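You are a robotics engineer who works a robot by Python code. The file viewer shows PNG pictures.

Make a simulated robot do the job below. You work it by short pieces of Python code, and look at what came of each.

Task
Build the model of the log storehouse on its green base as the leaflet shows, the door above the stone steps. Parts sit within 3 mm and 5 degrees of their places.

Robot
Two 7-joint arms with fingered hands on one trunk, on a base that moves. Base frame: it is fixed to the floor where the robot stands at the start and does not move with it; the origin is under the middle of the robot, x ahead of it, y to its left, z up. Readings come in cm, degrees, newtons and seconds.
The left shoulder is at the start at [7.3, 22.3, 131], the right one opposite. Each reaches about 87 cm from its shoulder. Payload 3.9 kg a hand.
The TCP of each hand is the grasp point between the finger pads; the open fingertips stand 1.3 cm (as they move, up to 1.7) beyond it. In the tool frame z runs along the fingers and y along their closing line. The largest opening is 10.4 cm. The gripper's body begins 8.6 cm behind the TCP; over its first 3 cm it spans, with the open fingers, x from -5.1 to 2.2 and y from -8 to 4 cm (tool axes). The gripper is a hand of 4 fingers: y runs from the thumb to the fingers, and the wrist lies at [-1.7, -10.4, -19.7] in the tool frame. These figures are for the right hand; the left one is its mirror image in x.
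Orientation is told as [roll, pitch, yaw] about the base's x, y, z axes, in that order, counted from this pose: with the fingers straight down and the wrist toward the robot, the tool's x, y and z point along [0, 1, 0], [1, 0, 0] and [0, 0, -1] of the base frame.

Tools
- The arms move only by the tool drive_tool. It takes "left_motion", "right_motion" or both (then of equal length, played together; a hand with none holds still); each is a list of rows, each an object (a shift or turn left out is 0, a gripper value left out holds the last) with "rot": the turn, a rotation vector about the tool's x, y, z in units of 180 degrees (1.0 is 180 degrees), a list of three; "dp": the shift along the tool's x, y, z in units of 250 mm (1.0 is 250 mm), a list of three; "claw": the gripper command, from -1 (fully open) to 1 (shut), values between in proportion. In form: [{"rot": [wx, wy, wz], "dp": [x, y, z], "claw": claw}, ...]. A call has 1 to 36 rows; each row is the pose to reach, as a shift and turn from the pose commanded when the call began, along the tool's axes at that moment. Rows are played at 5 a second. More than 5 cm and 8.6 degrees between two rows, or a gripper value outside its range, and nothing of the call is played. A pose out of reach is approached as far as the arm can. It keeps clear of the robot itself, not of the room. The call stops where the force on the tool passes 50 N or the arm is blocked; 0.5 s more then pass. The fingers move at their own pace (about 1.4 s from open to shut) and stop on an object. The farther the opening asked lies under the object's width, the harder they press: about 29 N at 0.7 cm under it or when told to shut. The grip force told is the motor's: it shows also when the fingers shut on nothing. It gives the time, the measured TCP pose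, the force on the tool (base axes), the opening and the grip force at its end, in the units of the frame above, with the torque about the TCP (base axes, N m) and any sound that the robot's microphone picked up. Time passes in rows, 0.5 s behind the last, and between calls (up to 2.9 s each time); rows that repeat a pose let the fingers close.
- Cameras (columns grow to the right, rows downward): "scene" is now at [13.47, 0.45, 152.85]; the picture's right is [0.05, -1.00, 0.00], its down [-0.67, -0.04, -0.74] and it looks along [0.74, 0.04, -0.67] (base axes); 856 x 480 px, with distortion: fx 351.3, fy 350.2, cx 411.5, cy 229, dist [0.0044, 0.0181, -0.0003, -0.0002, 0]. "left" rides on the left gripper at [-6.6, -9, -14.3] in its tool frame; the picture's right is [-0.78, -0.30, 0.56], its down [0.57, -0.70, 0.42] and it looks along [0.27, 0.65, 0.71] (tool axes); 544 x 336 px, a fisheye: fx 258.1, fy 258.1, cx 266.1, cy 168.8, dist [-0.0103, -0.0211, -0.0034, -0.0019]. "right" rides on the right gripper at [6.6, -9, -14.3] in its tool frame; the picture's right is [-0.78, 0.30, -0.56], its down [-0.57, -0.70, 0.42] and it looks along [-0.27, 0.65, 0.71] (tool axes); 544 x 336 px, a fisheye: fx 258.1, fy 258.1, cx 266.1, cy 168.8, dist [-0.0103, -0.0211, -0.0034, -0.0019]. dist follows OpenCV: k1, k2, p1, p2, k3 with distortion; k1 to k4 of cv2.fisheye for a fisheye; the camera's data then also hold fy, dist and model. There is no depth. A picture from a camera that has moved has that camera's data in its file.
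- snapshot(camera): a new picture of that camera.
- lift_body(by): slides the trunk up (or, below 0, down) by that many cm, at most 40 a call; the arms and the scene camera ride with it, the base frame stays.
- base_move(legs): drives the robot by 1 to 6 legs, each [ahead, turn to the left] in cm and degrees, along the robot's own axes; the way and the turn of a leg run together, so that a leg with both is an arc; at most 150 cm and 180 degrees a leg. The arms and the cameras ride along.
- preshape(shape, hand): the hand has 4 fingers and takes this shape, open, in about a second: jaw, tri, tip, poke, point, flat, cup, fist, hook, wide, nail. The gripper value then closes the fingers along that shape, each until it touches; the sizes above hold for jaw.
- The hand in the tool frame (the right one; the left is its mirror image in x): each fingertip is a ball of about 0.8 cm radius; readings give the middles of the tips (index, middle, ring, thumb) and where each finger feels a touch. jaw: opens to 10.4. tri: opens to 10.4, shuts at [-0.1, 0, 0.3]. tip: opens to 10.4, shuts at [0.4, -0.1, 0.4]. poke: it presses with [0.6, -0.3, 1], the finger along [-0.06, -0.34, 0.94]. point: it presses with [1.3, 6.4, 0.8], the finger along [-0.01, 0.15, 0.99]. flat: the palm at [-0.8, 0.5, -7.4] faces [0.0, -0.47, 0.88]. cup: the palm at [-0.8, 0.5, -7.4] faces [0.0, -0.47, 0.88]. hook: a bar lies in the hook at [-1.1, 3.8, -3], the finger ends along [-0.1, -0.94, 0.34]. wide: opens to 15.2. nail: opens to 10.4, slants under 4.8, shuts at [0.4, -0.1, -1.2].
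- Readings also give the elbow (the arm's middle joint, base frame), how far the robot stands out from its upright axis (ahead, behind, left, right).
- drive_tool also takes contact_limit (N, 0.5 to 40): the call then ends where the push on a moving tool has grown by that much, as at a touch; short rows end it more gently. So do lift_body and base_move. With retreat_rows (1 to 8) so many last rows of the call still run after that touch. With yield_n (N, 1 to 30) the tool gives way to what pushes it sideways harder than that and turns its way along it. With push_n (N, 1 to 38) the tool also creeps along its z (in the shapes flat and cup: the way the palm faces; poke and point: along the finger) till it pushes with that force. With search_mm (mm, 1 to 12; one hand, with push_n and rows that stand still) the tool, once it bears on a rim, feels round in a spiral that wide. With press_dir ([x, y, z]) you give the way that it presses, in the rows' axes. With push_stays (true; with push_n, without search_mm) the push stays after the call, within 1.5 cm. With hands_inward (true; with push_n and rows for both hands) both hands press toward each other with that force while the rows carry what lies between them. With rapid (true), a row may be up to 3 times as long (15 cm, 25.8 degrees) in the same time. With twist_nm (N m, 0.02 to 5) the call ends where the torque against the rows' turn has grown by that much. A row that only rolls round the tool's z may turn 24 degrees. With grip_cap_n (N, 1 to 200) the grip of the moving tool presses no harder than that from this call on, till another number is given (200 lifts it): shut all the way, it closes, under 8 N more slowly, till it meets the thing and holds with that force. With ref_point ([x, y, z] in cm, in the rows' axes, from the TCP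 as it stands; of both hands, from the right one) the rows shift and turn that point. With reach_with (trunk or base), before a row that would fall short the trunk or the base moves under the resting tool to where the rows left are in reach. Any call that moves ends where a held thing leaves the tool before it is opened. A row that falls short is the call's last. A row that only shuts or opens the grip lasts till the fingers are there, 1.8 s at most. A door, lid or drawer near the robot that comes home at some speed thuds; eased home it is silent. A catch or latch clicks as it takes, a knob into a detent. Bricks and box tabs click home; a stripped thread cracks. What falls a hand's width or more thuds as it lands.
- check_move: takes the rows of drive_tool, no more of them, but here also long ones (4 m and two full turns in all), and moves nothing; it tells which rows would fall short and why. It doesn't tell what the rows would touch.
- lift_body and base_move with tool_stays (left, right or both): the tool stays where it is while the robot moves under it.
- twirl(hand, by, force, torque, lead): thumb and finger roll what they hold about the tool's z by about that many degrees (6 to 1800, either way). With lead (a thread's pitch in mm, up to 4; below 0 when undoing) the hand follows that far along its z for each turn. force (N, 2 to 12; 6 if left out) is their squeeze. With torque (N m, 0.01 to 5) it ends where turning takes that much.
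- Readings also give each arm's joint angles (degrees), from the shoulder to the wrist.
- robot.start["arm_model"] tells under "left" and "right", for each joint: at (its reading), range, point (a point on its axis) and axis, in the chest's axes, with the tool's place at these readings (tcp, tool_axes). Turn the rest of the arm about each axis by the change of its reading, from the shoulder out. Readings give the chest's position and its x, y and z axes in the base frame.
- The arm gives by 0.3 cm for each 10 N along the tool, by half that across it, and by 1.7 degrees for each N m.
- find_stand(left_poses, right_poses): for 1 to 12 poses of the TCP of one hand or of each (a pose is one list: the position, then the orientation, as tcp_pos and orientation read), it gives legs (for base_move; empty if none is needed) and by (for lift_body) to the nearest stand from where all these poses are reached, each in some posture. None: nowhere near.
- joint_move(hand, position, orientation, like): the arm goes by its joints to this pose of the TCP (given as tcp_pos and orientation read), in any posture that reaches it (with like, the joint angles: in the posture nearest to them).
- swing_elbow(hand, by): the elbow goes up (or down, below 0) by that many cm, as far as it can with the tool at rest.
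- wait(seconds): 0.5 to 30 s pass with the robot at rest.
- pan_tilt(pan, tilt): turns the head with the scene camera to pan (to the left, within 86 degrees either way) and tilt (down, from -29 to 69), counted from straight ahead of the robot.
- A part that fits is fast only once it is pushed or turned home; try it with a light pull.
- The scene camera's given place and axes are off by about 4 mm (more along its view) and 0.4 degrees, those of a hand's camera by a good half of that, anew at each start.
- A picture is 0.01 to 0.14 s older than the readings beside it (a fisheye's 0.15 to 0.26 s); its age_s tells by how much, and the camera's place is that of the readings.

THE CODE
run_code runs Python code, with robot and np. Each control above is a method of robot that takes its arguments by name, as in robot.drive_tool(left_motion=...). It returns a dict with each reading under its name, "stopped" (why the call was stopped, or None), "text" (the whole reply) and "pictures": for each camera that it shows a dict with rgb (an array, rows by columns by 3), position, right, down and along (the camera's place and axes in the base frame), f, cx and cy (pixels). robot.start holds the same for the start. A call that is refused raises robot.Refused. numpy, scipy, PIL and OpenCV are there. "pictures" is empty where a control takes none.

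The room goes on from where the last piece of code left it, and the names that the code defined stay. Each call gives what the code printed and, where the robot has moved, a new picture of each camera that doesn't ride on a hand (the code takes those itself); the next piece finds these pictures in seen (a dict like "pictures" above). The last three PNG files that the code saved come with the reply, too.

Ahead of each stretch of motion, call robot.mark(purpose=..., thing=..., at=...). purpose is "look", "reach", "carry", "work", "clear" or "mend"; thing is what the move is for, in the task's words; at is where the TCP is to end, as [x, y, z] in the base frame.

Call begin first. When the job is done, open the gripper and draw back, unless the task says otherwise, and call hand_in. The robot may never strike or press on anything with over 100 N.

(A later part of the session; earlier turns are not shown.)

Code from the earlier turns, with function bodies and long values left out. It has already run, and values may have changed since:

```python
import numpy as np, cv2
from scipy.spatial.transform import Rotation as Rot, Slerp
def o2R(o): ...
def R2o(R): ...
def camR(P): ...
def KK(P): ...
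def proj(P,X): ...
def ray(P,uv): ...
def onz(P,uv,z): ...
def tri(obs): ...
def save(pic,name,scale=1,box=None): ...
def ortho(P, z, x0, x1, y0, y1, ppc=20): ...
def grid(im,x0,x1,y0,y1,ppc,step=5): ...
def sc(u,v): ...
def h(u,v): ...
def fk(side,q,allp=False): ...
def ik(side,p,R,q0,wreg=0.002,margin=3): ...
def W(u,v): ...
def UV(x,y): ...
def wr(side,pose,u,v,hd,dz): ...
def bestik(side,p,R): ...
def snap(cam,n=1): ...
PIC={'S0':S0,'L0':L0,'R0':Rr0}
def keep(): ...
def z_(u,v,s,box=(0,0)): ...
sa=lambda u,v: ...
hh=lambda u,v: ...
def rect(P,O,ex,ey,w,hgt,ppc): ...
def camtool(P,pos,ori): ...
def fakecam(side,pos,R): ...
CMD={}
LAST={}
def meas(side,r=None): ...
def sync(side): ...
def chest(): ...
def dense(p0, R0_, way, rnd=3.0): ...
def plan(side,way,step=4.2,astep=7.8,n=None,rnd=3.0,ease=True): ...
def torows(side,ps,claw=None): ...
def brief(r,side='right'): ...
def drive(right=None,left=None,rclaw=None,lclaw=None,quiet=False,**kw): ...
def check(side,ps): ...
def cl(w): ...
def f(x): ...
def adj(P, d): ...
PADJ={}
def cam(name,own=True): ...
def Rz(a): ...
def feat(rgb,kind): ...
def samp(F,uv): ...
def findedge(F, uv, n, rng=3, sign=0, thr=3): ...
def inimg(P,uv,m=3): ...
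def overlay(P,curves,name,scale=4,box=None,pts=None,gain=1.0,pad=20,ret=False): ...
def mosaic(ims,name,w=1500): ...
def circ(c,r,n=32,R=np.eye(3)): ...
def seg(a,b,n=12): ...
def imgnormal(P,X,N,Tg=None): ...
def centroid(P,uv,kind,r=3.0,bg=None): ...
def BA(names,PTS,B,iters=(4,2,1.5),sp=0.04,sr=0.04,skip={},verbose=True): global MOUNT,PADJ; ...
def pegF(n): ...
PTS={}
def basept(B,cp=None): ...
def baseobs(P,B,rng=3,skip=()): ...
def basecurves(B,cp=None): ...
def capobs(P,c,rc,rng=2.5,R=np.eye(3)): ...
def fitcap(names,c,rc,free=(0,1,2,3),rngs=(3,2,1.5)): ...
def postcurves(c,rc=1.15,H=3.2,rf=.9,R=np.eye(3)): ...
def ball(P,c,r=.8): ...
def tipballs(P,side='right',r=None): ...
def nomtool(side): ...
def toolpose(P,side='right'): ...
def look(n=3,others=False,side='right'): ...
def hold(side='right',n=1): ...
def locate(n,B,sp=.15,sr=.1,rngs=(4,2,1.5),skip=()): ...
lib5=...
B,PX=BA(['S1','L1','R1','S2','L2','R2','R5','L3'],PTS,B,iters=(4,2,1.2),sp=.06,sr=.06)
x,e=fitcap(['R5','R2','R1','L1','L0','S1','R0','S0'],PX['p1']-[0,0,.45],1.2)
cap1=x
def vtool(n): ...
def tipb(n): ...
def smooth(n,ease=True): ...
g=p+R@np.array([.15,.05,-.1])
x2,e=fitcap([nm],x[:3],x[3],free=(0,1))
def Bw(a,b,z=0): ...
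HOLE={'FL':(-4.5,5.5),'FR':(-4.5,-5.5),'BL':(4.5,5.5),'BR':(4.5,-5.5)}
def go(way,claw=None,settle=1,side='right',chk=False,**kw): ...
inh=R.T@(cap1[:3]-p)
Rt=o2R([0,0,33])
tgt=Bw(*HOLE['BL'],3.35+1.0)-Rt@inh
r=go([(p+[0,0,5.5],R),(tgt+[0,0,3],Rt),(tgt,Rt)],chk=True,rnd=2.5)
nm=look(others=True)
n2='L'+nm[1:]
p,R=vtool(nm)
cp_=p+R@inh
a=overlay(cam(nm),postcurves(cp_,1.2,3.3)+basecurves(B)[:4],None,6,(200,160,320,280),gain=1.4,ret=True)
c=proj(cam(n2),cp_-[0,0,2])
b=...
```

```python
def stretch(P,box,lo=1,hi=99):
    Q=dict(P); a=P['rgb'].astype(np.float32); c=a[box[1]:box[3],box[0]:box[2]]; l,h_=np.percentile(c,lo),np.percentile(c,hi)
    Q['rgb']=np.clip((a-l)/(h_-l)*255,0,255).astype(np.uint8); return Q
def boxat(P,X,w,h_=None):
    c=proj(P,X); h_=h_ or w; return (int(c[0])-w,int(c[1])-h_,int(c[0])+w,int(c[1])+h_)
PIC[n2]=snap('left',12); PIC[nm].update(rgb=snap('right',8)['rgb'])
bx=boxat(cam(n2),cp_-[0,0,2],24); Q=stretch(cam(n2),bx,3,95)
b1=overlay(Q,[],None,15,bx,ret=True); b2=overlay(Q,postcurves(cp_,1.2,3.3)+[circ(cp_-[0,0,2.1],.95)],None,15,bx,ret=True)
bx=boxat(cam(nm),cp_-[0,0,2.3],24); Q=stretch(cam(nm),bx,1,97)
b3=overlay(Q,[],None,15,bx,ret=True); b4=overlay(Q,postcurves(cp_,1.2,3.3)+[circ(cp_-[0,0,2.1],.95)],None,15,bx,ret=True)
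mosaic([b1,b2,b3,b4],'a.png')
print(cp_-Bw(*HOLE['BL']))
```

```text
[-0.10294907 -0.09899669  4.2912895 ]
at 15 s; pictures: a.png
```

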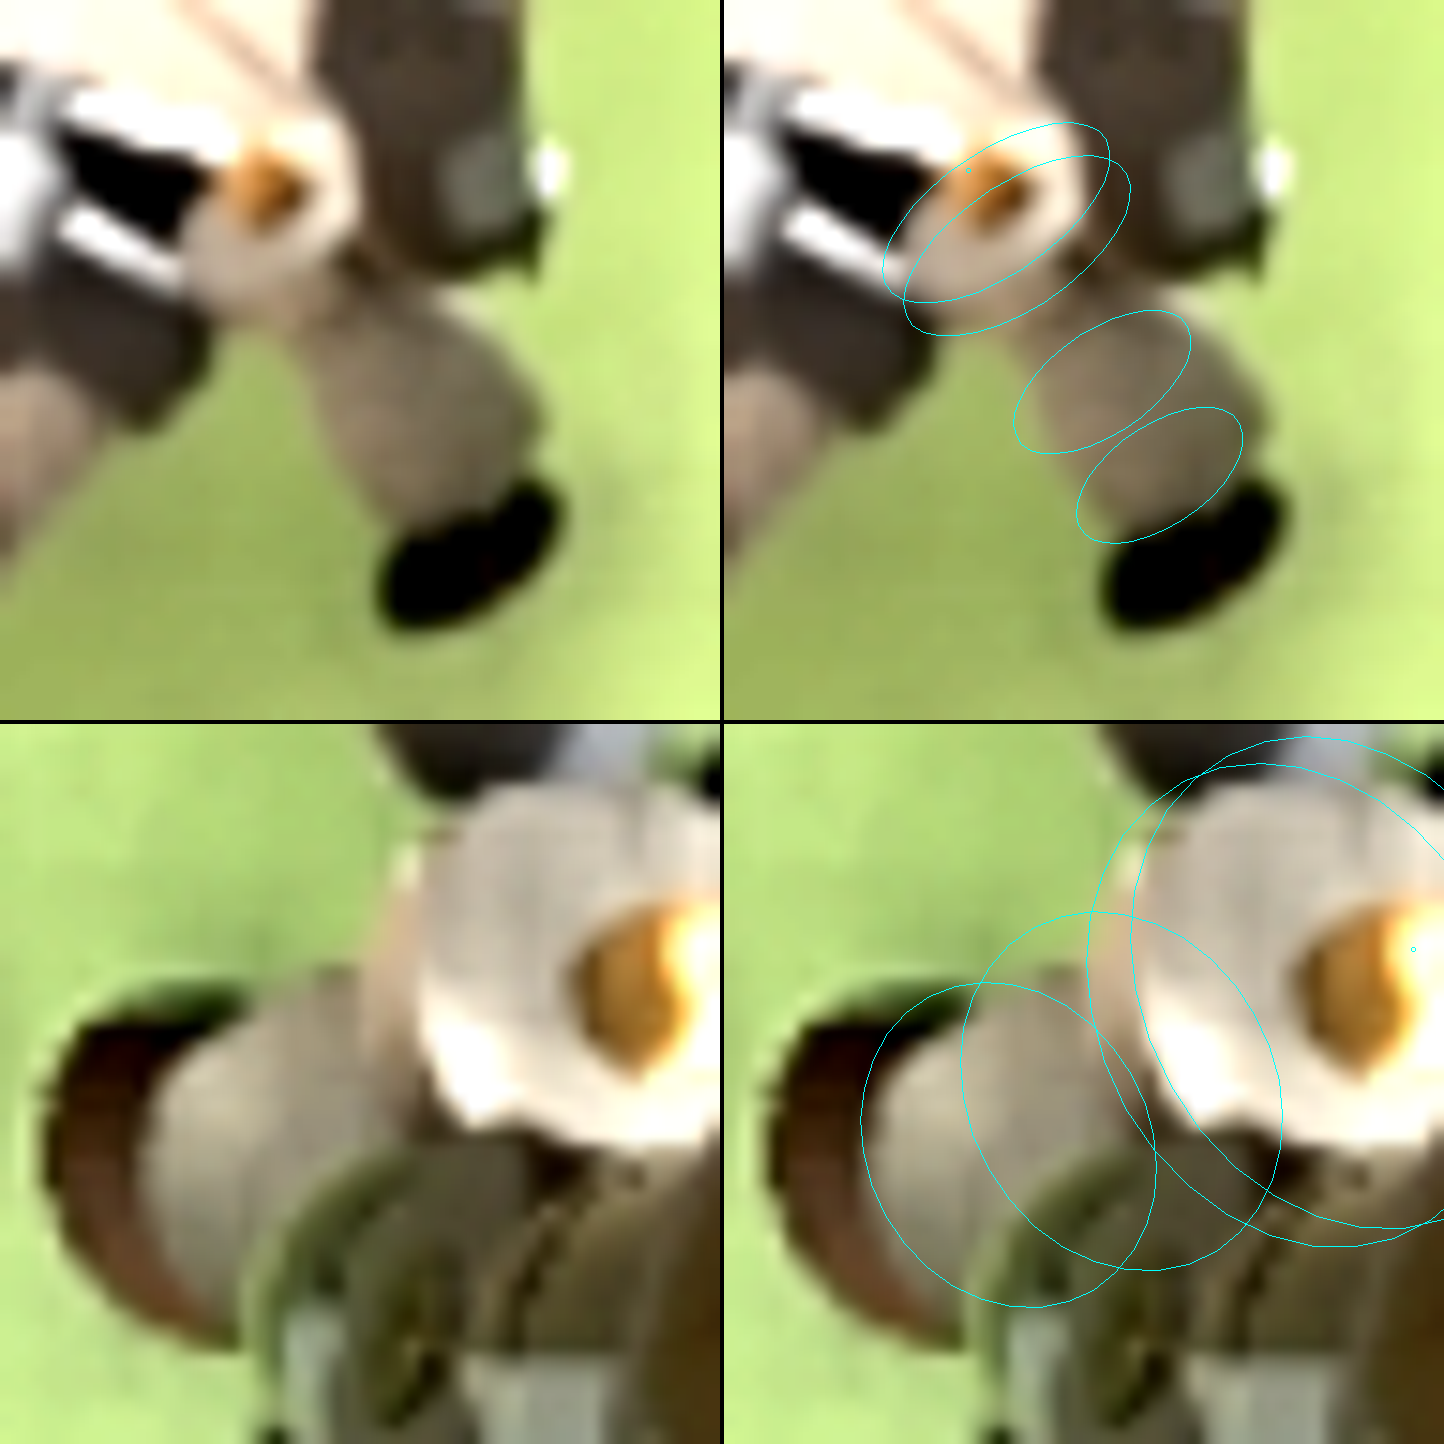

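```python
f0=cp_-[0,0,3.3]
foot,e=tri([(cam(nm),proj(cam(nm),f0)+[0,2.4]),(cam(n2),proj(cam(n2),f0)+[1.5,-.5])]); print(foot-f0,e)
capc,e=tri([(cam(nm),proj(cam(nm),cp_)+[-.5,.8]),(cam(n2),proj(cam(n2),cp_)+[-.3,0])]); print(capc-cp_,e)
ax=capc-foot; ax/=np.linalg.norm(ax); print('tilt',np.degrees(np.arccos(ax[2])),R.T@ax)
def align(a,b):
    v=np.cross(a,b); s_=np.linalg.norm(v); return Rot.from_rotvec(v/max(s_,1e-9)*np.arctan2(s_,a@b)).as_matrix()
CMD['right']=vtool(nm); p,R=CMD['right']
dR=align(ax,np.array([0,0,1.])); ft=R.T@(foot-p); Rn=dR@R
hp=Bw(*HOLE['BL'])
def at(z): return (hp+[0,0,z]-Rn@ft,Rn)
print(R2o(Rn),at(.5)[0]-p)
ps=[at(.75),at(.45)]+[at(z) for z in np.arange(.1,-1.9,-.35)]
r=drive(right=ps,contact_limit=3)
nm=look(others=True); locate(nm,B); n2='L'+nm[1:]; locate(n2,B)
p,R=vtool(nm); print('foot now',p+R@ft-hp)
cc=p+R@ft+[0,0,3.3]
bx=boxat(cam(n2),cc-[0,0,1],26); b1=overlay(cam(n2),[circ(hp,1.0)],None,14,bx,ret=True,gain=1.4)
bx=boxat(cam(nm),cc-[0,0,1],36); b2=overlay(cam(nm),[circ(hp,1.0)],None,10,bx,ret=True,gain=1.4)
mosaic([b1,b2],'a.png')
```

```text
[-0.09045277 -0.18309057 -0.05000978] [array([-0. ,  0.2]), array([-0.1,  0. ])]
[-0.07031599  0.01218435  0.04208181] [array([ 0.1, -0.7]), array([ 0.4, -0.1])]
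tilt 3.3121826137204553 [ 0.04594421  0.03677727 -0.99826678]
[ 2.6351201  -2.10765754 33.24026655] [ 0.17338459  0.08797148 -0.43309766]
t 17.4 stop stopped in row 8 (right hand): the force on the tool changed by as much as was asked; the commanded pose now lies on the row's line, as far along as the tool got | right [60.42, 45.1, 92.96] [2.5, -1.7, 33.2] F [-0.2, 0.1, -0.3] T [0.03, 0.01, 0.0] w 1.52 f 5.3
   q [45.0, 3.7, -64.2, 75.7, 5.0, -75.8, 76.4] elbow [54.48, 1.98, 111.03] tips [[0.74, 1.29, 0.37], [-1.17, 1.55, 0.35], [-3.05, -0.57, -6.25], [0.03, -2.02, 0.26]] chest z 131.03
   > right_touch: [[0.37, 0.84, 0.44], [-0.89, 0.85, 0.42], -, [-0.14, -1.32, 0.29]]
   > right joints allow a turn about the tool's z of: [30.0, -120.0]
   > stopped in row 8 (right hand): the force on the tool changed by as much as was asked; the commanded pose now lies on the row's line, as far along as the tool got
   meas-cmd [-0.16  0.1   0.82] [-0.34  0.27 -0.04]
   (synced)
R9 tool [60.41 45.15 93.1 ] [ 2.55 -1.77 33.26]  vs cmd [-0.01  0.05  0.14] [ 0.08 -0.04  0.06]
R9 world shift [ 0.15 -0.08 -0.2 ] rot [-0.02 -0.04 -0.02] 79 rms 0.35
L9 world shift [-0.02  0.02  0.04] rot [-0.02  0.04  0.  ] 97 rms 0.17
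foot now [-0.01837261  0.04088042 -0.87808283]
at 17 s; pictures: scene, a.png
```

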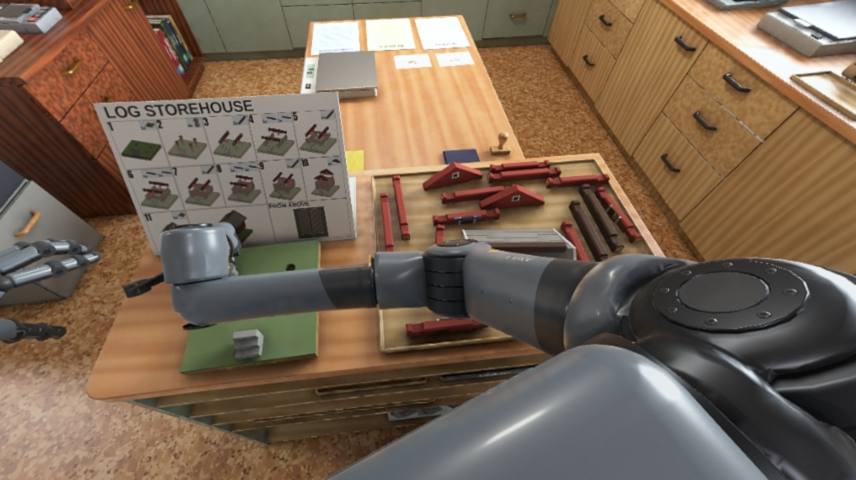

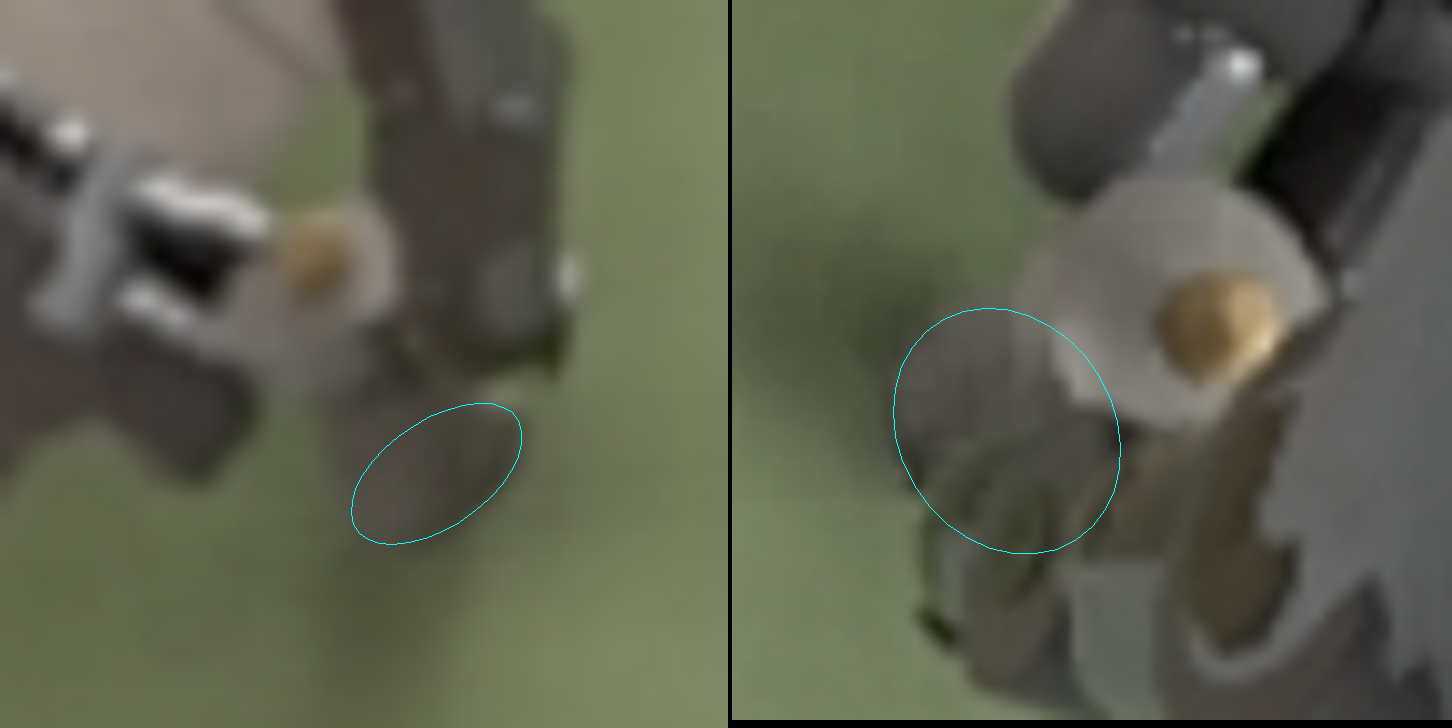

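```python
ims=[]
for n,hn in (('R8','FL'),('R5','FR'),('R2','FR')):
    hp_=Bw(*HOLE[hn]); bx=boxat(cam(n),hp_,20); Q=stretch(cam(n),bx,0,60)
    ims.append(overlay(Q,[circ(hp_,1.0),circ(hp_-[0,0,.9],1.0)],None,12,bx,ret=True))
for n,hn in (('R8','FL'),('R5','FR'),('R2','FR')):
    hp_=Bw(*HOLE[hn]); bx=boxat(cam(n),hp_,20); Q=stretch(cam(n),bx,0,60)
    ims.append(overlay(Q,[],None,12,bx,ret=True))
mosaic(ims,'a.png')
caps={}
for k,X in (('p2',PX['p2']),('p3',PX['p3']),('p4',onz(cam('S2'),np.array([658.,269.5]),91.96)+[0,0,.45])):
    x,e=fitcap(['R0','S0','S2','S3']+(['L0'] if k!='p4' else []),np.r_[X[:2],91.96],1.2,free=(0,1)); print(k,x,e); caps[k]=x[:3]
im=grid(ortho(cam('S3'),91.96,50,85,-48,0,28),50,85,-48,0,28,step=2); save(im,'b.png')
```

```text
p2 [ 59.23409847 -14.49279391  91.96         1.2       ] 0.15730286057059295
p3 [ 60.62715029 -19.76702754  91.96         1.2       ] 0.14798426752687083
p4 [ 72.57663912 -37.72581536  91.96         1.2       ] 0.18682419397139355
at 17 s; pictures: a.png, b.png
```

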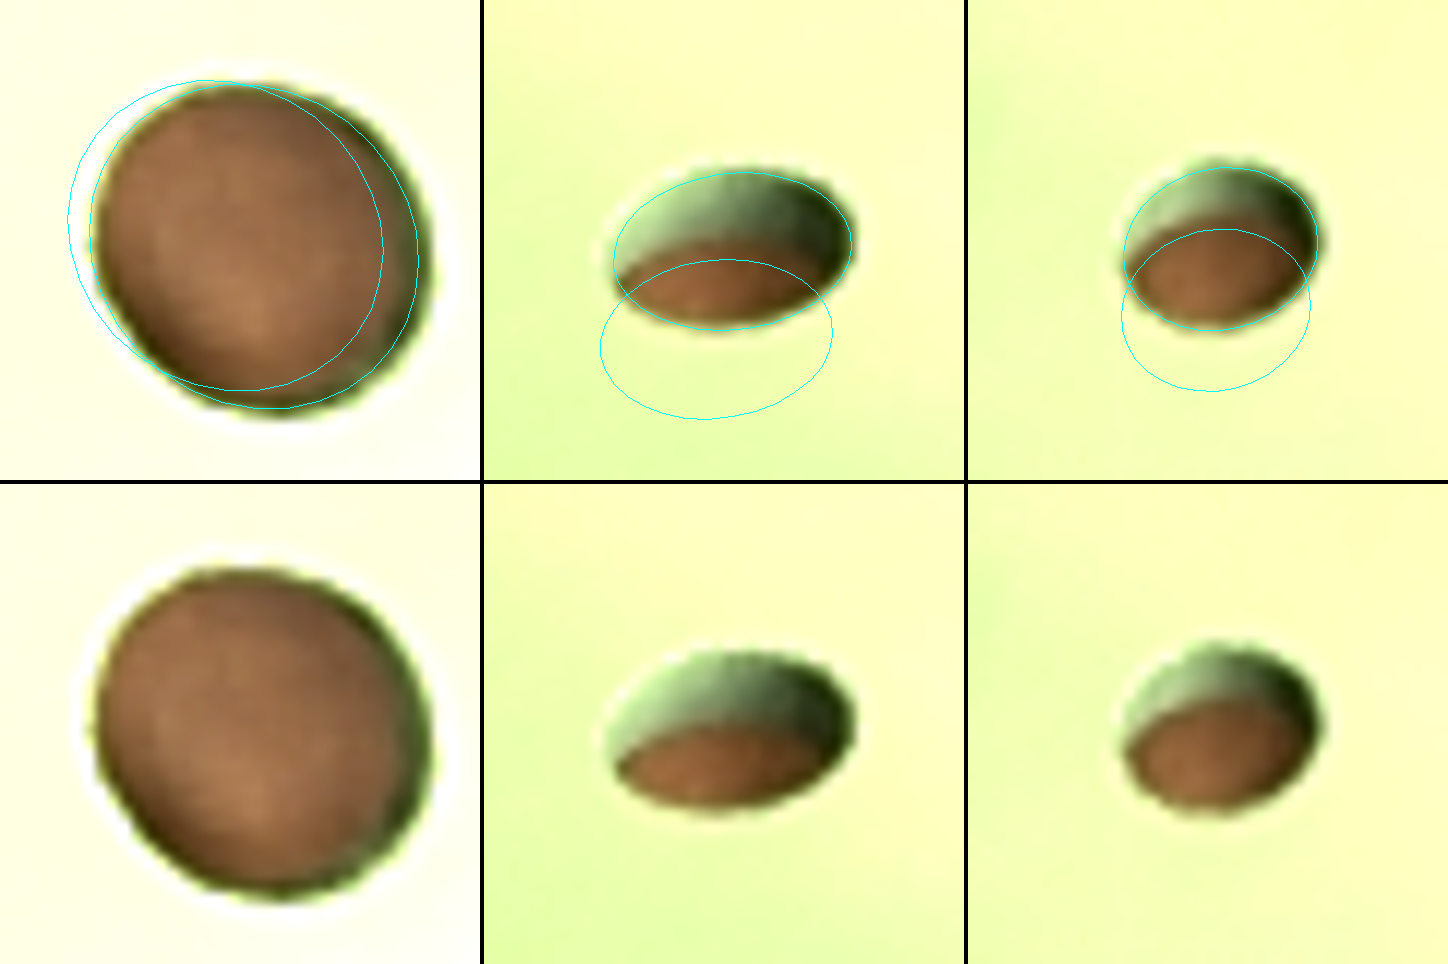

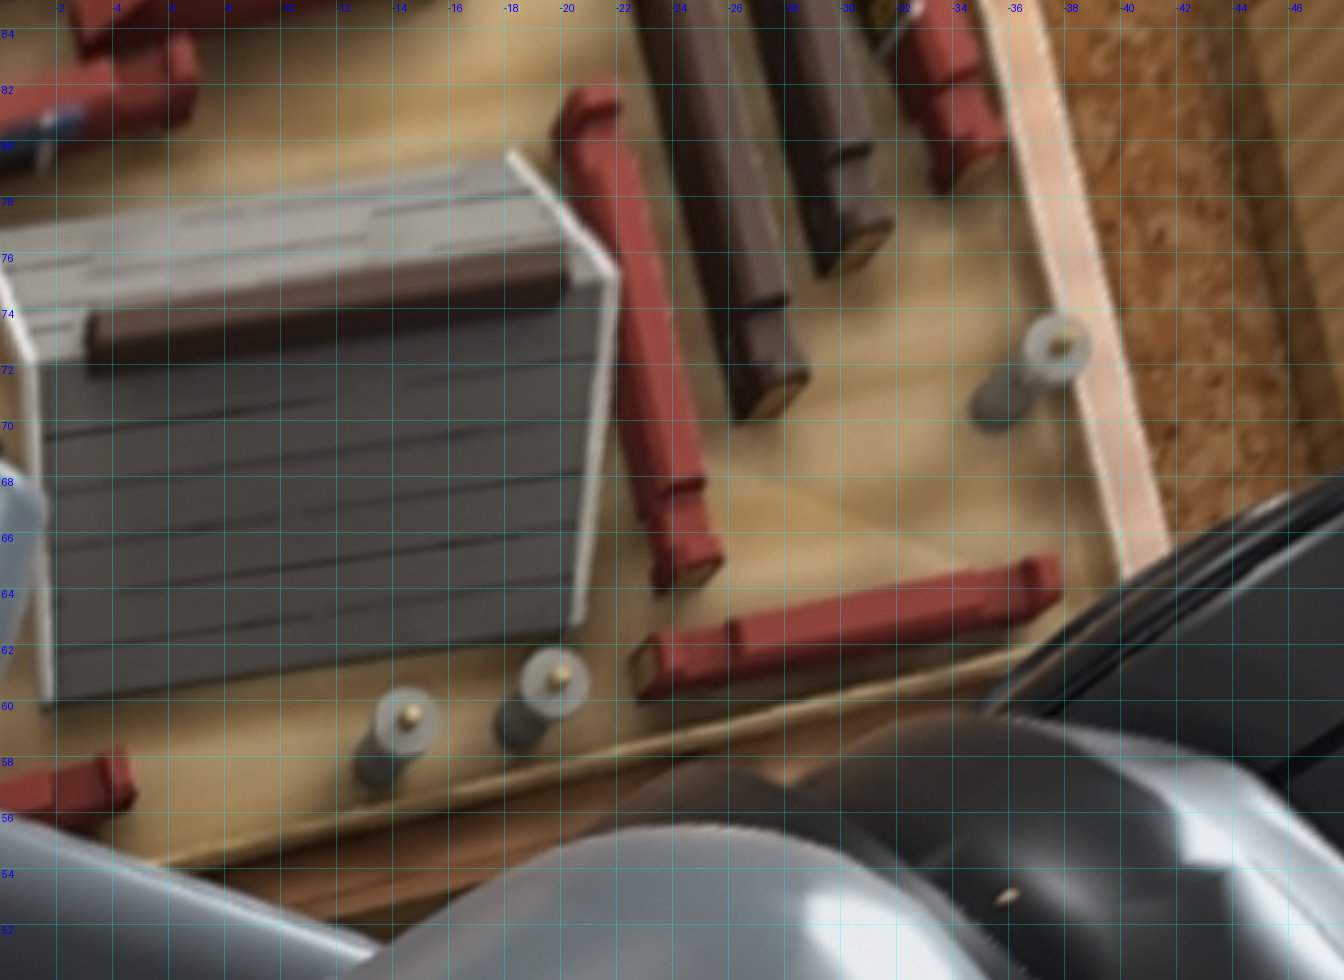

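```python
CMD['right']=vtool(nm); p,R=CMD['right']
def chk(way,side='right',**k):
    ps,_=plan(side,way,**k)
    if len(ps)>36: ps=[ps[int(round(i))] for i in np.linspace(0,len(ps)-1,36)]
    return robot.check_move(**{side+'_motion':torows(side,ps)})['text']
def simq(way,side='right',q=None,**k):
    ps,_=plan(side,way,**k); cp,cR=chest(); q=np.array(LAST['r'][side+'_joint angles']) if q is None else q; out=[]
    for p_,R_ in ps:
        q,e=ik(side,cR.T@(p_-cp),cR.T@R_,q,wreg=.004,margin=2); out.append(np.r_[q,e,cp+cR@fk(side,q,True)[2][3]])
    return np.array(out)
np.set_printoptions(suppress=True,linewidth=200)
for yaw in (33,60,75,90):
    Ry=o2R([0,0,yaw]); g=caps['p2']
    way=[(p+[0,0,5.5],R),(g+[0,0,6],Ry),(g,Ry)]
    print(yaw,chk(way)); print(simq(way)[[-8,-5,-1]].round(0))
```

```text
33 right hand would fall short: row 11, 12, 13, 14, 15, 16, 17, 18, 19 (row 11: the arm would meet the robot's body; short by 1.0 cm and 0.0 degrees; another posture of the arm reaches the last pose; with reach_with the robot looks for a place from which the rows are in reach)
right fingertips at the last pose, as now bent (base frame): [[59.8, -13.1, 91.4], [61.0, -14.6, 91.4], [60.3, -17.3, 98.1], [57.5, -15.6, 91.5]]
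[[-38. -21. -26. 142. -26. -76. -10.   2.  20.  -9. 108.]
 [-18. -21.  17. 142.   3. -99. -30.   7.  28.  -7. 104.]
 [-36. -21.  27. 142.  29. -80. -43.   3.  21. -11. 107.]]
60 right hand would fall short: row 11, 12, 13, 14, 15, 16, 17, 18, 19 (row 11: the arm would meet the robot's body; short by 2.2 cm and 1.0 degrees; another posture of the arm reaches the last pose; with reach_with the robot looks for a place from which the rows are in reach)
right fingertips at the last pose, as now bent (base frame): [[59.1, -12.9, 91.4], [60.9, -13.7, 91.4], [61.4, -16.5, 98.1], [58.1, -16.2, 91.5]]
[[ -26.  -21.  -13.  142.   -7.  -91.  -31.    3.   25.   -8.  105.]
 [ -11.  -21.   34.  142.   26. -113.  -55.    5.   31.   -7.  103.]
 [ -25.  -21.   39.  142.   39. -101.  -67.    1.   25.  -10.  105.]]
75 right hand would fall short: row 11, 12, 13, 14, 15, 16, 17, 18, 19 (row 11: the arm would meet the robot's body; short by 2.2 cm and 2.0 degrees; another posture of the arm reaches the last pose; with reach_with the robot looks for a place from which the rows are in reach)
right fingertips at the last pose, as now bent (base frame): [[58.7, -13.0, 91.4], [60.6, -13.3, 91.4], [61.9, -15.9, 98.1], [58.6, -16.4, 91.5]]
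[[ -21.  -21.   -5.  142.    4.  -98.  -41.    3.   27.   -7.  105.]
 [ -18.  -11.   31.  142.   42. -113.  -56.    4.   30.  -12.  103.]
 [ -25.  -16.   38.  141.   44. -108.  -74.    0.   26.  -12.  104.]]
90 right hand would fall short: row 12, 13, 14, 15, 16 (row 12: joint 3, 4 at its end (1 is at the shoulder); short by 1.9 cm and 2.0 degrees; another posture of the arm reaches the last pose; with reach_with the robot looks for a place from which the rows are in reach)
right fingertips at the last pose, as now bent (base frame): [[58.4, -13.2, 91.4], [60.3, -13.0, 91.4], [62.1, -15.1, 98.1], [59.1, -16.5, 91.5]]
[[ -18.  -21.    1.  142.   12. -105.  -50.    2.   28.   -7.  104.]
 [ -22.   -1.   29.  142.   55. -113.  -58.    3.   31.  -18.  103.]
 [ -31.   -1.   32.  138.   57. -106.  -75.    0.   27.  -20.  105.]]
at 17 s; pictures: scene
```

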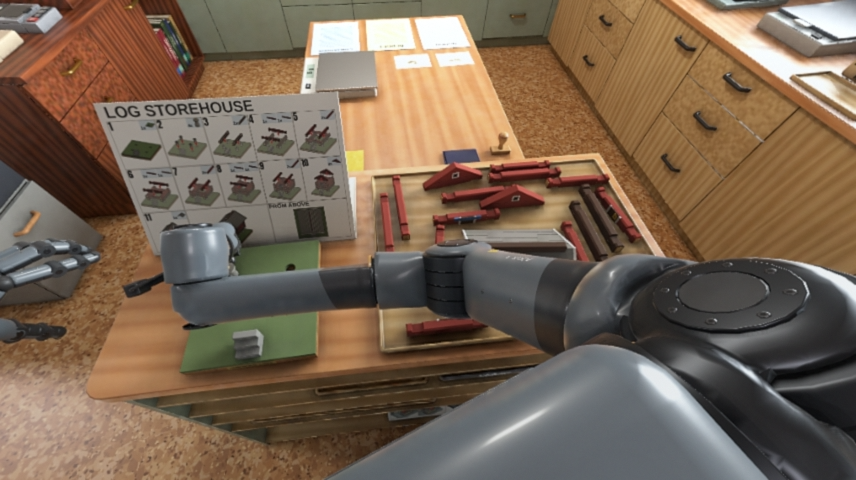

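```python
robot.mark(purpose='clear',thing='first stone post',at=(p+[0,0,8]).tolist())
r=drive(right=[(p,R)],rclaw=cl(3.8))
r=robot.lift_body(by=8,tool_stays='left'); LAST['r']=r; brief(r); print(r['left_tcp_pos'],r['left_orientation'],r['left_elbow'],r['left_joint angles'])
nm=look(others=True,n=6); locate(nm,B,sp=.3); n2='L'+nm[1:]; locate(n2,B,sp=.3)
hp=Bw(*HOLE['BL'])
x,e=fitcap([nm,n2],hp+[0,0,2.5],1.2,free=(0,1,2)); print('cap',x[:3]-hp,e)
bx=boxat(cam(n2),hp+[0,0,1.5],24); b1=overlay(cam(n2),[circ(hp,1.0),circ(x[:3],1.2)],None,14,bx,ret=True,gain=1.4)
bx=boxat(cam(nm),hp+[0,0,1.5],34); b2=overlay(cam(nm),[circ(hp,1.0),circ(x[:3],1.2)],None,10,bx,ret=True,gain=1.4)
mosaic([b1,b2],'a.png'); save(PIC[nm],'r.png',2.5)
p,R=CMD['right']
for yaw in (60,75,90):
    Ry=o2R([0,0,yaw]); g=caps['p2']
    way=[(g+[0,0,6],Ry),(g,Ry)]
    print(yaw,chk(way)); print(simq(way)[[-8,-5,-1]].round(0))
```

```text
t 18.8 stop None | right [60.42, 45.11, 92.95] [2.4, -1.8, 33.2] F [0.4, -0.9, 0.5] T [0.0, -0.01, 0.0] w 3.85 f 0.1
   q [45.0, 3.7, -64.2, 75.7, 5.0, -75.7, 76.4] elbow [54.48, 1.98, 111.03] tips [[0.92, 2.59, 0.38], [-1.13, 2.6, 0.39], [-2.98, -0.67, -5.49], [-0.06, -2.85, 0.32]] chest z 131.03
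   > left_mean force: [0.15, 0.01, -0.03]
   > right_mean force: [-0.11, -0.17, 0.19]
   > right joints allow a turn about the tool's z of: [30.0, -120.0]
   meas-cmd [-0.15  0.06  0.04] [-0.09 -0.06 -0.04]
t 20.6 stop None | right [60.56, 45.12, 101.01] [2.7, -1.8, 33.1] F [-0.6, 0.9, -0.1] T [-0.01, -0.02, -0.02] w 3.87 f 0.0
   q [44.9, 3.7, -64.2, 75.6, 4.9, -75.5, 76.4] elbow [53.92, 1.99, 119.2] tips [[0.92, 2.59, 0.38], [-1.13, 2.6, 0.39], [-2.98, -0.72, -5.42], [-0.06, -2.85, 0.32]] chest z 139.04
[47.76, 56.47, 104.85] [0.1, -36.6, -18.1] [11.07, 34.32, 111.46] [0.6, 16.5, 25.2, 101.5, 83.8, -78.8, -66.8]
R10 tool [ 60.57  45.08 100.93] [ 2.65 -1.72 33.23]  vs cmd [0.   0.03 8.02] [0.08 0.14 0.  ]
R10 world shift [ 0.05 -0.01 -0.05] rot [-0.02 -0.03  0.01] 86 rms 0.26
L10 world shift [-0.06 -0.07  0.19] rot [-0.01  0.03 -0.02] 106 rms 0.2
cap [0.05532476 0.0485591  2.58690285] 0.13834901583364423
60 every row is in reach
right fingertips at the last pose, as now bent (base frame): [[59.7, -11.8, 91.5], [61.4, -12.8, 91.5], [61.4, -16.6, 97.3], [57.8, -16.9, 91.6]]
[[-10.  83. -51. 139.  -8. -40.  73.   0.  52. -37. 133.]
 [-64.  88.  -4. 132. -27. -12.  82.   0.  45. -41. 142.]
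 [-57.  51.   6. 112. -88.  27. 115.   0.  31. -40. 130.]]
75 every row is in reach
right fingertips at the last pose, as now bent (base frame): [[59.0, -11.7, 91.5], [60.9, -12.2, 91.5], [61.9, -16.0, 97.3], [58.5, -17.2, 91.6]]
[[ -7.  87. -52. 139.  -3. -31.  64.   0.  53. -37. 135.]
 [-64.  92.  -2. 129. -21.  -2.  70.   0.  46. -40. 143.]
 [-55.  62.   0. 109. -70.  29.  95.   0.  36. -41. 132.]]
90 every row is in reach
right fingertips at the last pose, as now bent (base frame): [[58.3, -11.9, 91.5], [60.3, -11.9, 91.5], [62.1, -15.2, 97.3], [59.2, -17.3, 91.6]]
[[ -2.  90. -56. 138.   5. -24.  53.   0.  54. -36. 137.]
 [-63.  98.  -2. 127. -12.   7.  56.   0.  49. -39. 144.]
 [-50.  76.  -9. 107. -52.  29.  75.   0.  42. -41. 135.]]
at 21 s; pictures: scene, a.png, r.png
```

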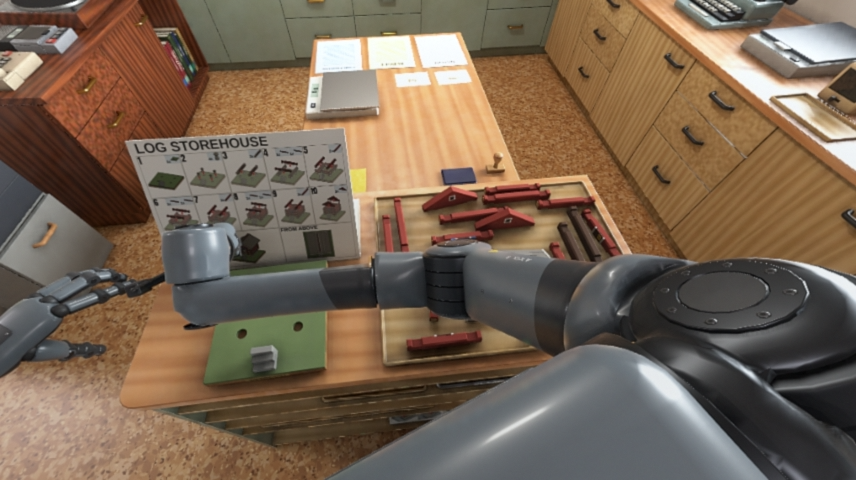

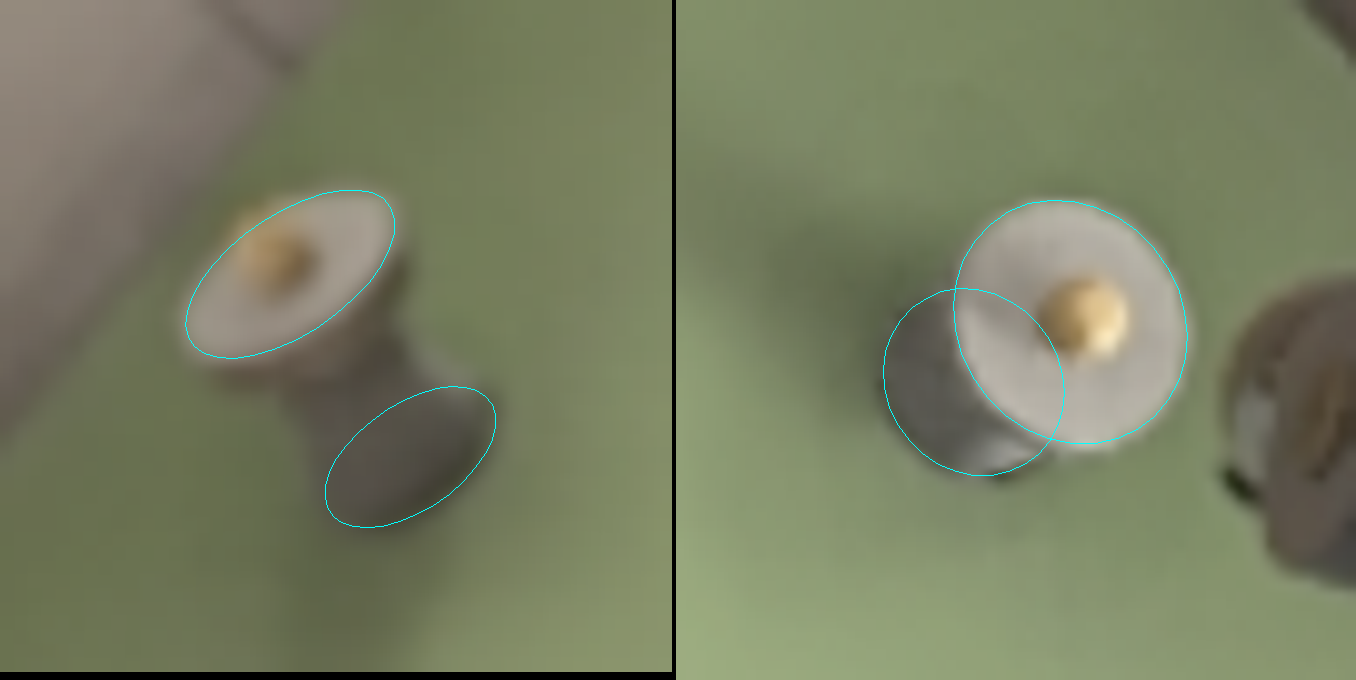

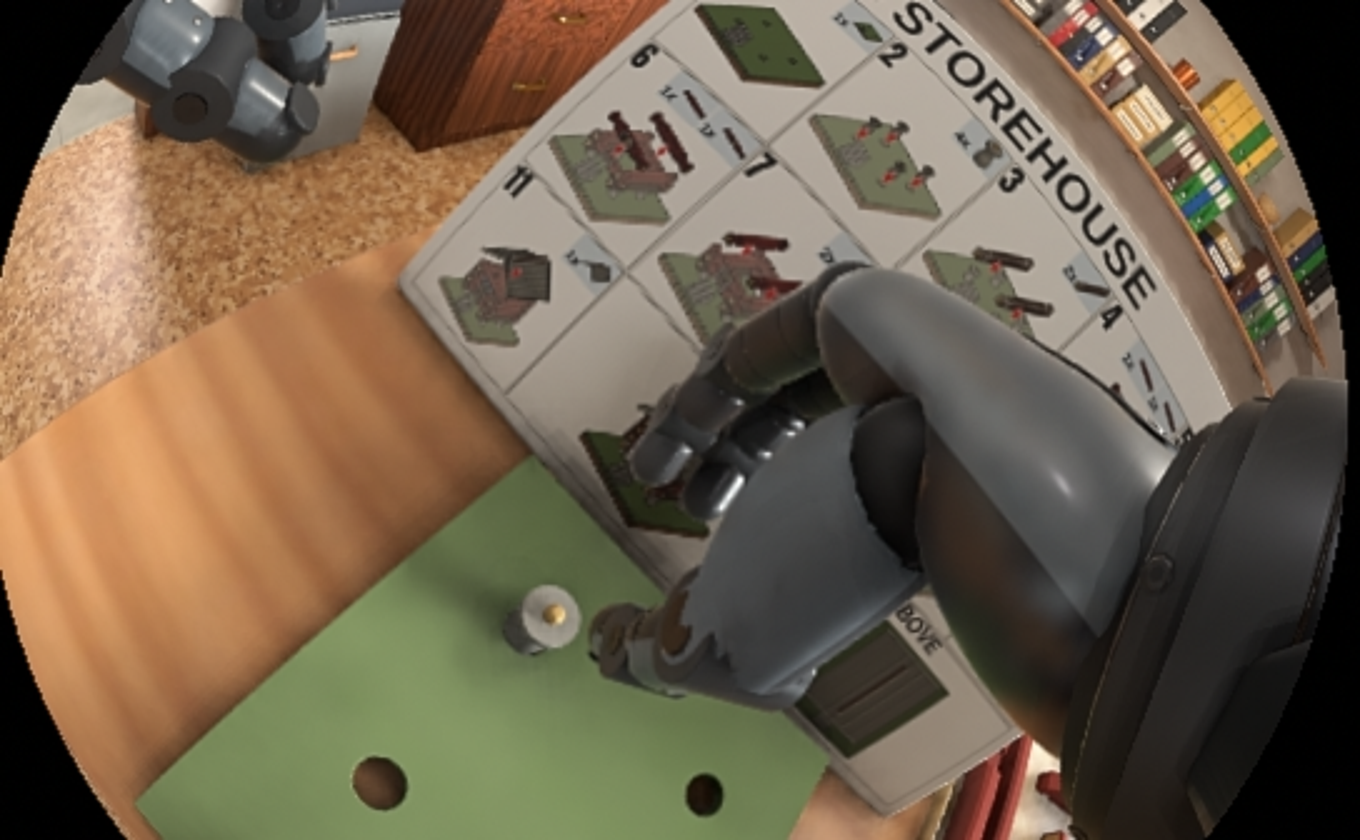

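```python
STALE={'R2':.4,'L2':.4,'R1':.15,'L1':.15}
_l5=lib5.replace("[STALE.get(n,sp)]*3+[STALE.get(n,sr)]*3","[STALE.get(n,sp if n[0]!='S' else .08)]*3+[max(sr,STALE.get(n,0)*.7)]*3"); exec(_l5)
B,PX=BA(['S1','L1','R1','S2','R2','R5','L3','R7','R8','R10','L10','S10'],PTS,B,iters=(1.5,1.2),sp=.11,sr=.07,skip={'R8':(2,),'R10':(2,),'L10':(2,),'S10':(2,3)})
CMD['right']=vtool('R10')
for k in caps:
    x,e=fitcap(['R0','S0','S2']+(['L0'] if k!='p4' else []),caps[k],1.2,free=(0,1)); print(k,x,e); caps[k]=x[:3]
x,e=fitcap(['R5','R2','R1','L1','L0','S1','R0','S0'],cap1[:3],1.2); print(x,e); ZCAP=x[2]
Ry=o2R([0,0,70]); g=np.r_[caps['p2'][:2],ZCAP]
robot.mark(purpose='reach',thing='second stone post',at=g.tolist())
r=go([(g+[0,0,6.5],Ry),(g+[0,0,4.5],Ry)],chk=True)
nm=look(others=True); 
x,e=fitcap([nm],g,1.2,free=(0,1),rngs=(6,3,1.5)); print(x,e,x[:3]-g)
overlay(cam(nm),postcurves(x[:3],1.2,3.35),'r.png',2.5,(0,0,544,336))
```

```text
S [ 0.45  0.1  -0.1  -0.24  0.06 -0.09] +- [0.16 0.17 0.15 0.12 0.12 0.09]
L [-0.15  0.08 -0.08 -0.37  0.18 -0.42] +- [0.13 0.12 0.12 0.1  0.12 0.08]
R [ 0.08 -0.03  0.27 -0.31 -0.05 -0.12] +- [0.11 0.12 0.12 0.09 0.09 0.08]
B [57.776 38.472 90.38  15.497  4.494  5.49   1.013 13.183 10.783 10.986  0.669] +- [0.108 0.112 0.138 0.097 0.011 0.013 0.005 0.029 0.026 0.023 0.029]
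S1 [ 0.01  0.    0.01 -0.    0.02 -0.01] (172, 0.3)
L1 [ 0.12  0.07  0.1  -0.04  0.02 -0.02] (154, 0.22)
R1 [ 0.    0.04 -0.12  0.03 -0.06 -0.05] (88, 0.19)
S2 [ 0.03 -0.   -0.    0.01  0.    0.01] (171, 0.28)
R2 [ 0.01  0.09  0.01 -0.03 -0.02  0.02] (135, 0.16)
R5 [-0.04 -0.04 -0.03 -0.03 -0.02  0.  ] (64, 0.17)
L3 [-0.04  0.02 -0.01 -0.02  0.   -0.  ] (122, 0.19)
R7 [ 0.03 -0.04  0.05 -0.03  0.    0.02] (65, 0.14)
R8 [ 0.04  0.1   0.19 -0.    0.03 -0.01] (77, 0.28)
R10 [-0.05 -0.02 -0.05  0.01  0.   -0.03] (83, 0.2)
L10 [-0.02 -0.1  -0.04  0.01  0.01 -0.03] (101, 0.23)
S10 [ 0.   -0.01 -0.01  0.01 -0.    0.01] (106, 0.27)
L0 [-0.05  0.06 -0.02 -0.01 -0.01 -0.  ] 
R0 [ 0.04 -0.03 -0.04  0.01 -0.    0.02] 
S0 [-0.01  0.02 -0.   -0.02 -0.02 -0.01] 
p1 [61.26 11.91 92.37] [[-0.0, 0.2], [-0.1, 0.2], [-0.1, -0.2], [0.1, 0.0], [-0.1, 0.2], [0.1, 0.2], [-0.3, -0.2], [0.1, 0.1]]
p2 [ 59.34 -14.57  92.54] [[0.1, -0.0], [0.0, 0.0], [0.0, -0.1], [-0.0, 0.1]]
p3 [ 60.78 -19.88  92.5 ] [[-0.1, -0.0], [0.1, -0.1], [0.1, 0.2], [-0.2, -0.0]]
p2 [ 59.26801512 -14.51369269  91.96         1.2       ] 0.15948737309261882
p3 [ 60.66697992 -19.78981686  91.96         1.2       ] 0.13324660821860643
p4 [ 72.62898283 -37.72413522  91.96         1.2       ] 0.17427048526462494
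[61.12691852 12.0119659  91.91817523  1.1986603 ] 0.1923925135213314
t 25.1 stop None | right [59.24, -14.45, 96.37] [-0.2, -0.4, 69.6] F [-0.4, -0.4, -0.5] T [-0.02, 0.01, 0.04] w 3.87 f 0.1
   q [-63.8, 61.3, 10.3, 116.5, -73.8, 28.0, 104.0] elbow [34.36, -42.39, 135.0] tips [[0.92, 2.59, 0.38], [-1.13, 2.6, 0.39], [-2.98, -0.72, -5.42], [-0.06, -2.85, 0.32]] chest z 139.0
   > right joints allow a turn about the tool's z of: [60.0, -260.0]
   meas-cmd [-0.03  0.06 -0.05] [ 0.31 -0.33 -0.4 ]
R11 tool [ 59.11 -14.57  96.31] [-0.24 -0.38 69.76]  vs cmd [-0.16 -0.05 -0.11] [ 0.28 -0.36 -0.24]
[ 59.06482459 -14.4513169   91.91817523   1.2       ] 0.10355927579602706 [-0.20319053  0.06237579  0.        ]
at 25 s; pictures: scene, r.png
```

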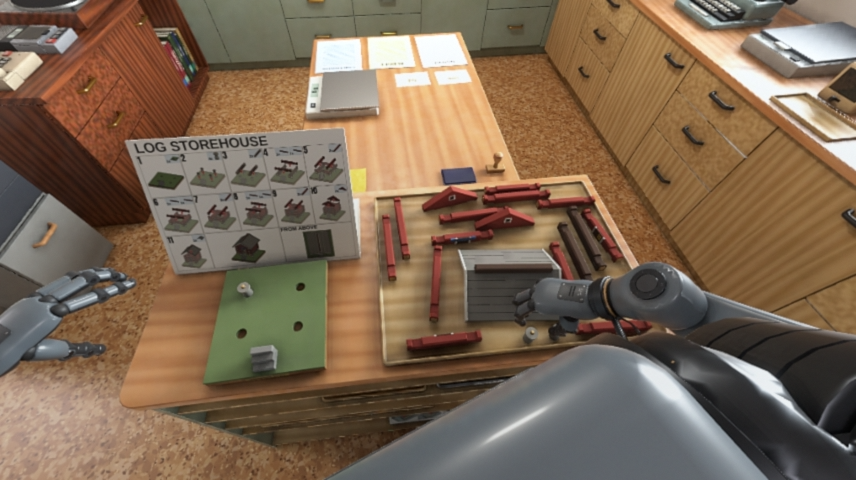

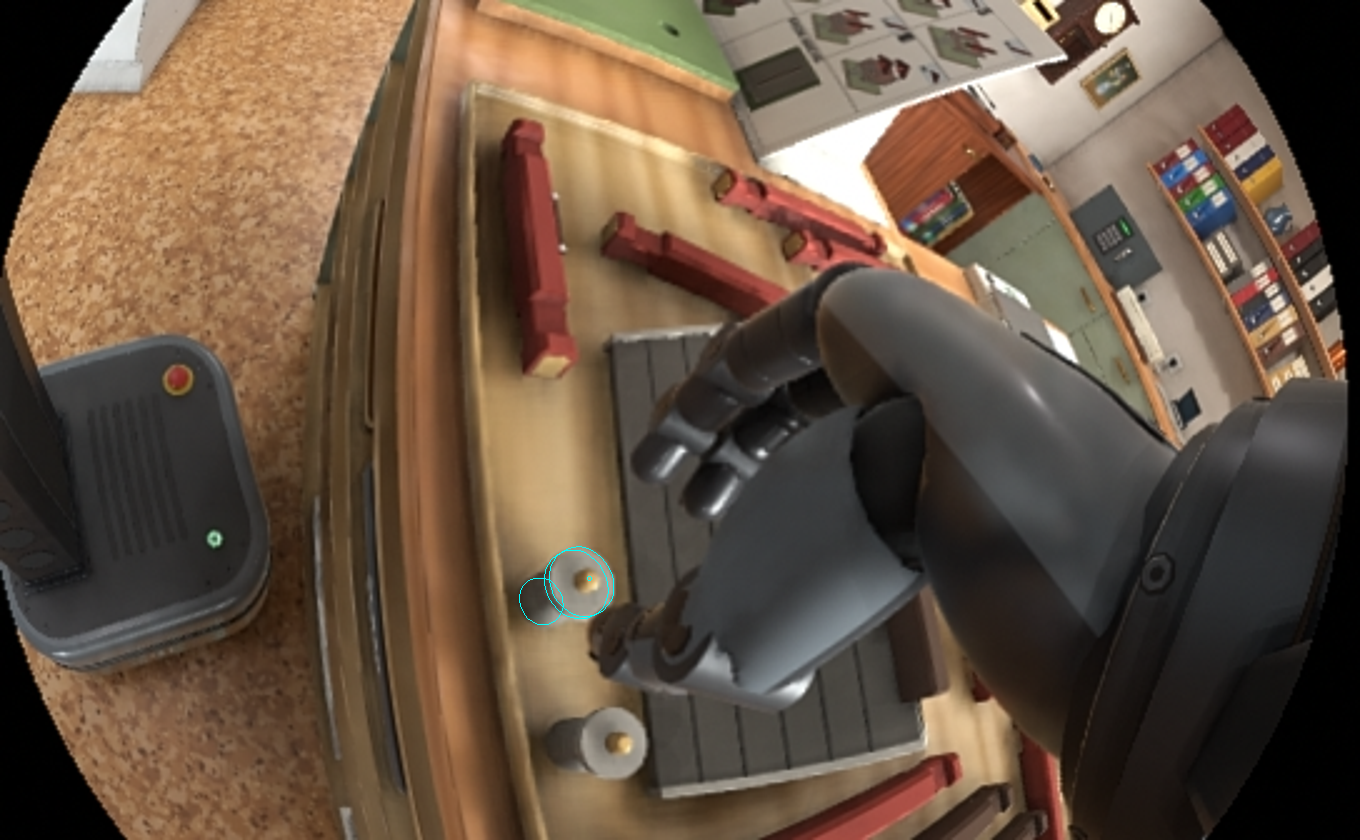

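```python
def settool(n,p,R=None):
    # make the picture's own adjustment put the tool at p
    p0,R0_=toolpose(PIC[n]); d=np.zeros(6); d[:3]=camR(PIC[n])@(p-p0); PADJ[n]=d
_look=look
def look(n=3,others=False,wc=1.0):
    old=CMD['right']; nm=_look(n,others); pc=CMD['right'][0]; pt=meas('right')[0]
    wc=0 if LAST['r']['stopped'] else wc
    p=(pc*.7+pt+wc*old[0])/(1.7+wc); settool(nm,p); CMD['right']=vtool(nm); return nm
settool(nm,(np.array([59.11,-14.57,96.31])*.7+np.array([59.24,-14.45,96.37])+g+[0,0,4.5])/2.7); CMD['right']=vtool(nm)
def grasp_post(nm,g,yaw):
    x,e=fitcap([nm],g,1.2,free=(0,1),rngs=(5,3,1.5)); print('cap',x[:3].round(2),round(e,2))
    Ry=o2R([0,0,yaw]); t=x[:3]+[0,0,.05]-Ry@np.array([-.12,.08,0])
    ps,_=plan('right',[(t+[0,0,2.2],Ry),(t,Ry)],step=2.2,rnd=1)
    r=drive(right=ps+[ps[-1]]*3,rclaw=[cl(3.8)]*len(ps)+[1,1,1],grip_cap_n=6)
    n=look(others=True); p,R=vtool(n); inh=R.T@(x[:3]-p); print('in hand',inh.round(2))
    overlay(cam(n),postcurves(x[:3],1.2,3.35),'a.png',7,(210,160,330,280),gain=1.4)
    return x[:3],inh
c2,inh=grasp_post(nm,g,70)
```

```text
cap [ 59.21 -14.36  91.92] 0.09
t 28.1 stop None | right [59.09, -14.51, 91.94] [-0.1, 0.0, 70.1] F [-0.7, 0.7, 0.8] T [0.02, 0.04, 0.02] w 1.65 f 4.0
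   q [-56.2, 59.1, 1.8, 109.9, -74.9, 27.1, 100.6] elbow [34.76, -41.12, 131.92] tips [[0.85, 1.6, 0.36], [-1.05, 1.27, 0.4], [-3.01, -0.64, -5.92], [0.0, -1.91, 0.31]] chest z 139.0
   > left_mean force: [0.06, 0.28, -0.15]
   > right_mean force: [0.0, -0.29, 0.46]
   > right_touch: [[0.56, 0.98, 0.42], [-0.72, 0.97, 0.38], -, [-0.13, -1.33, 0.31]]
   > right joints allow a turn about the tool's z of: [10.0, -250.0]
   meas-cmd [ 0.02 -0.11 -0.03] [-0.03 -0.09  0.1 ]
R12 tool [ 58.99 -14.39  91.99] [ 0.09 -0.05 70.17]  vs cmd [-0.08  0.01  0.02] [0.08 0.07 0.17]
in hand [-0.12  0.12  0.05]
at 28 s; pictures: scene, a.png
```

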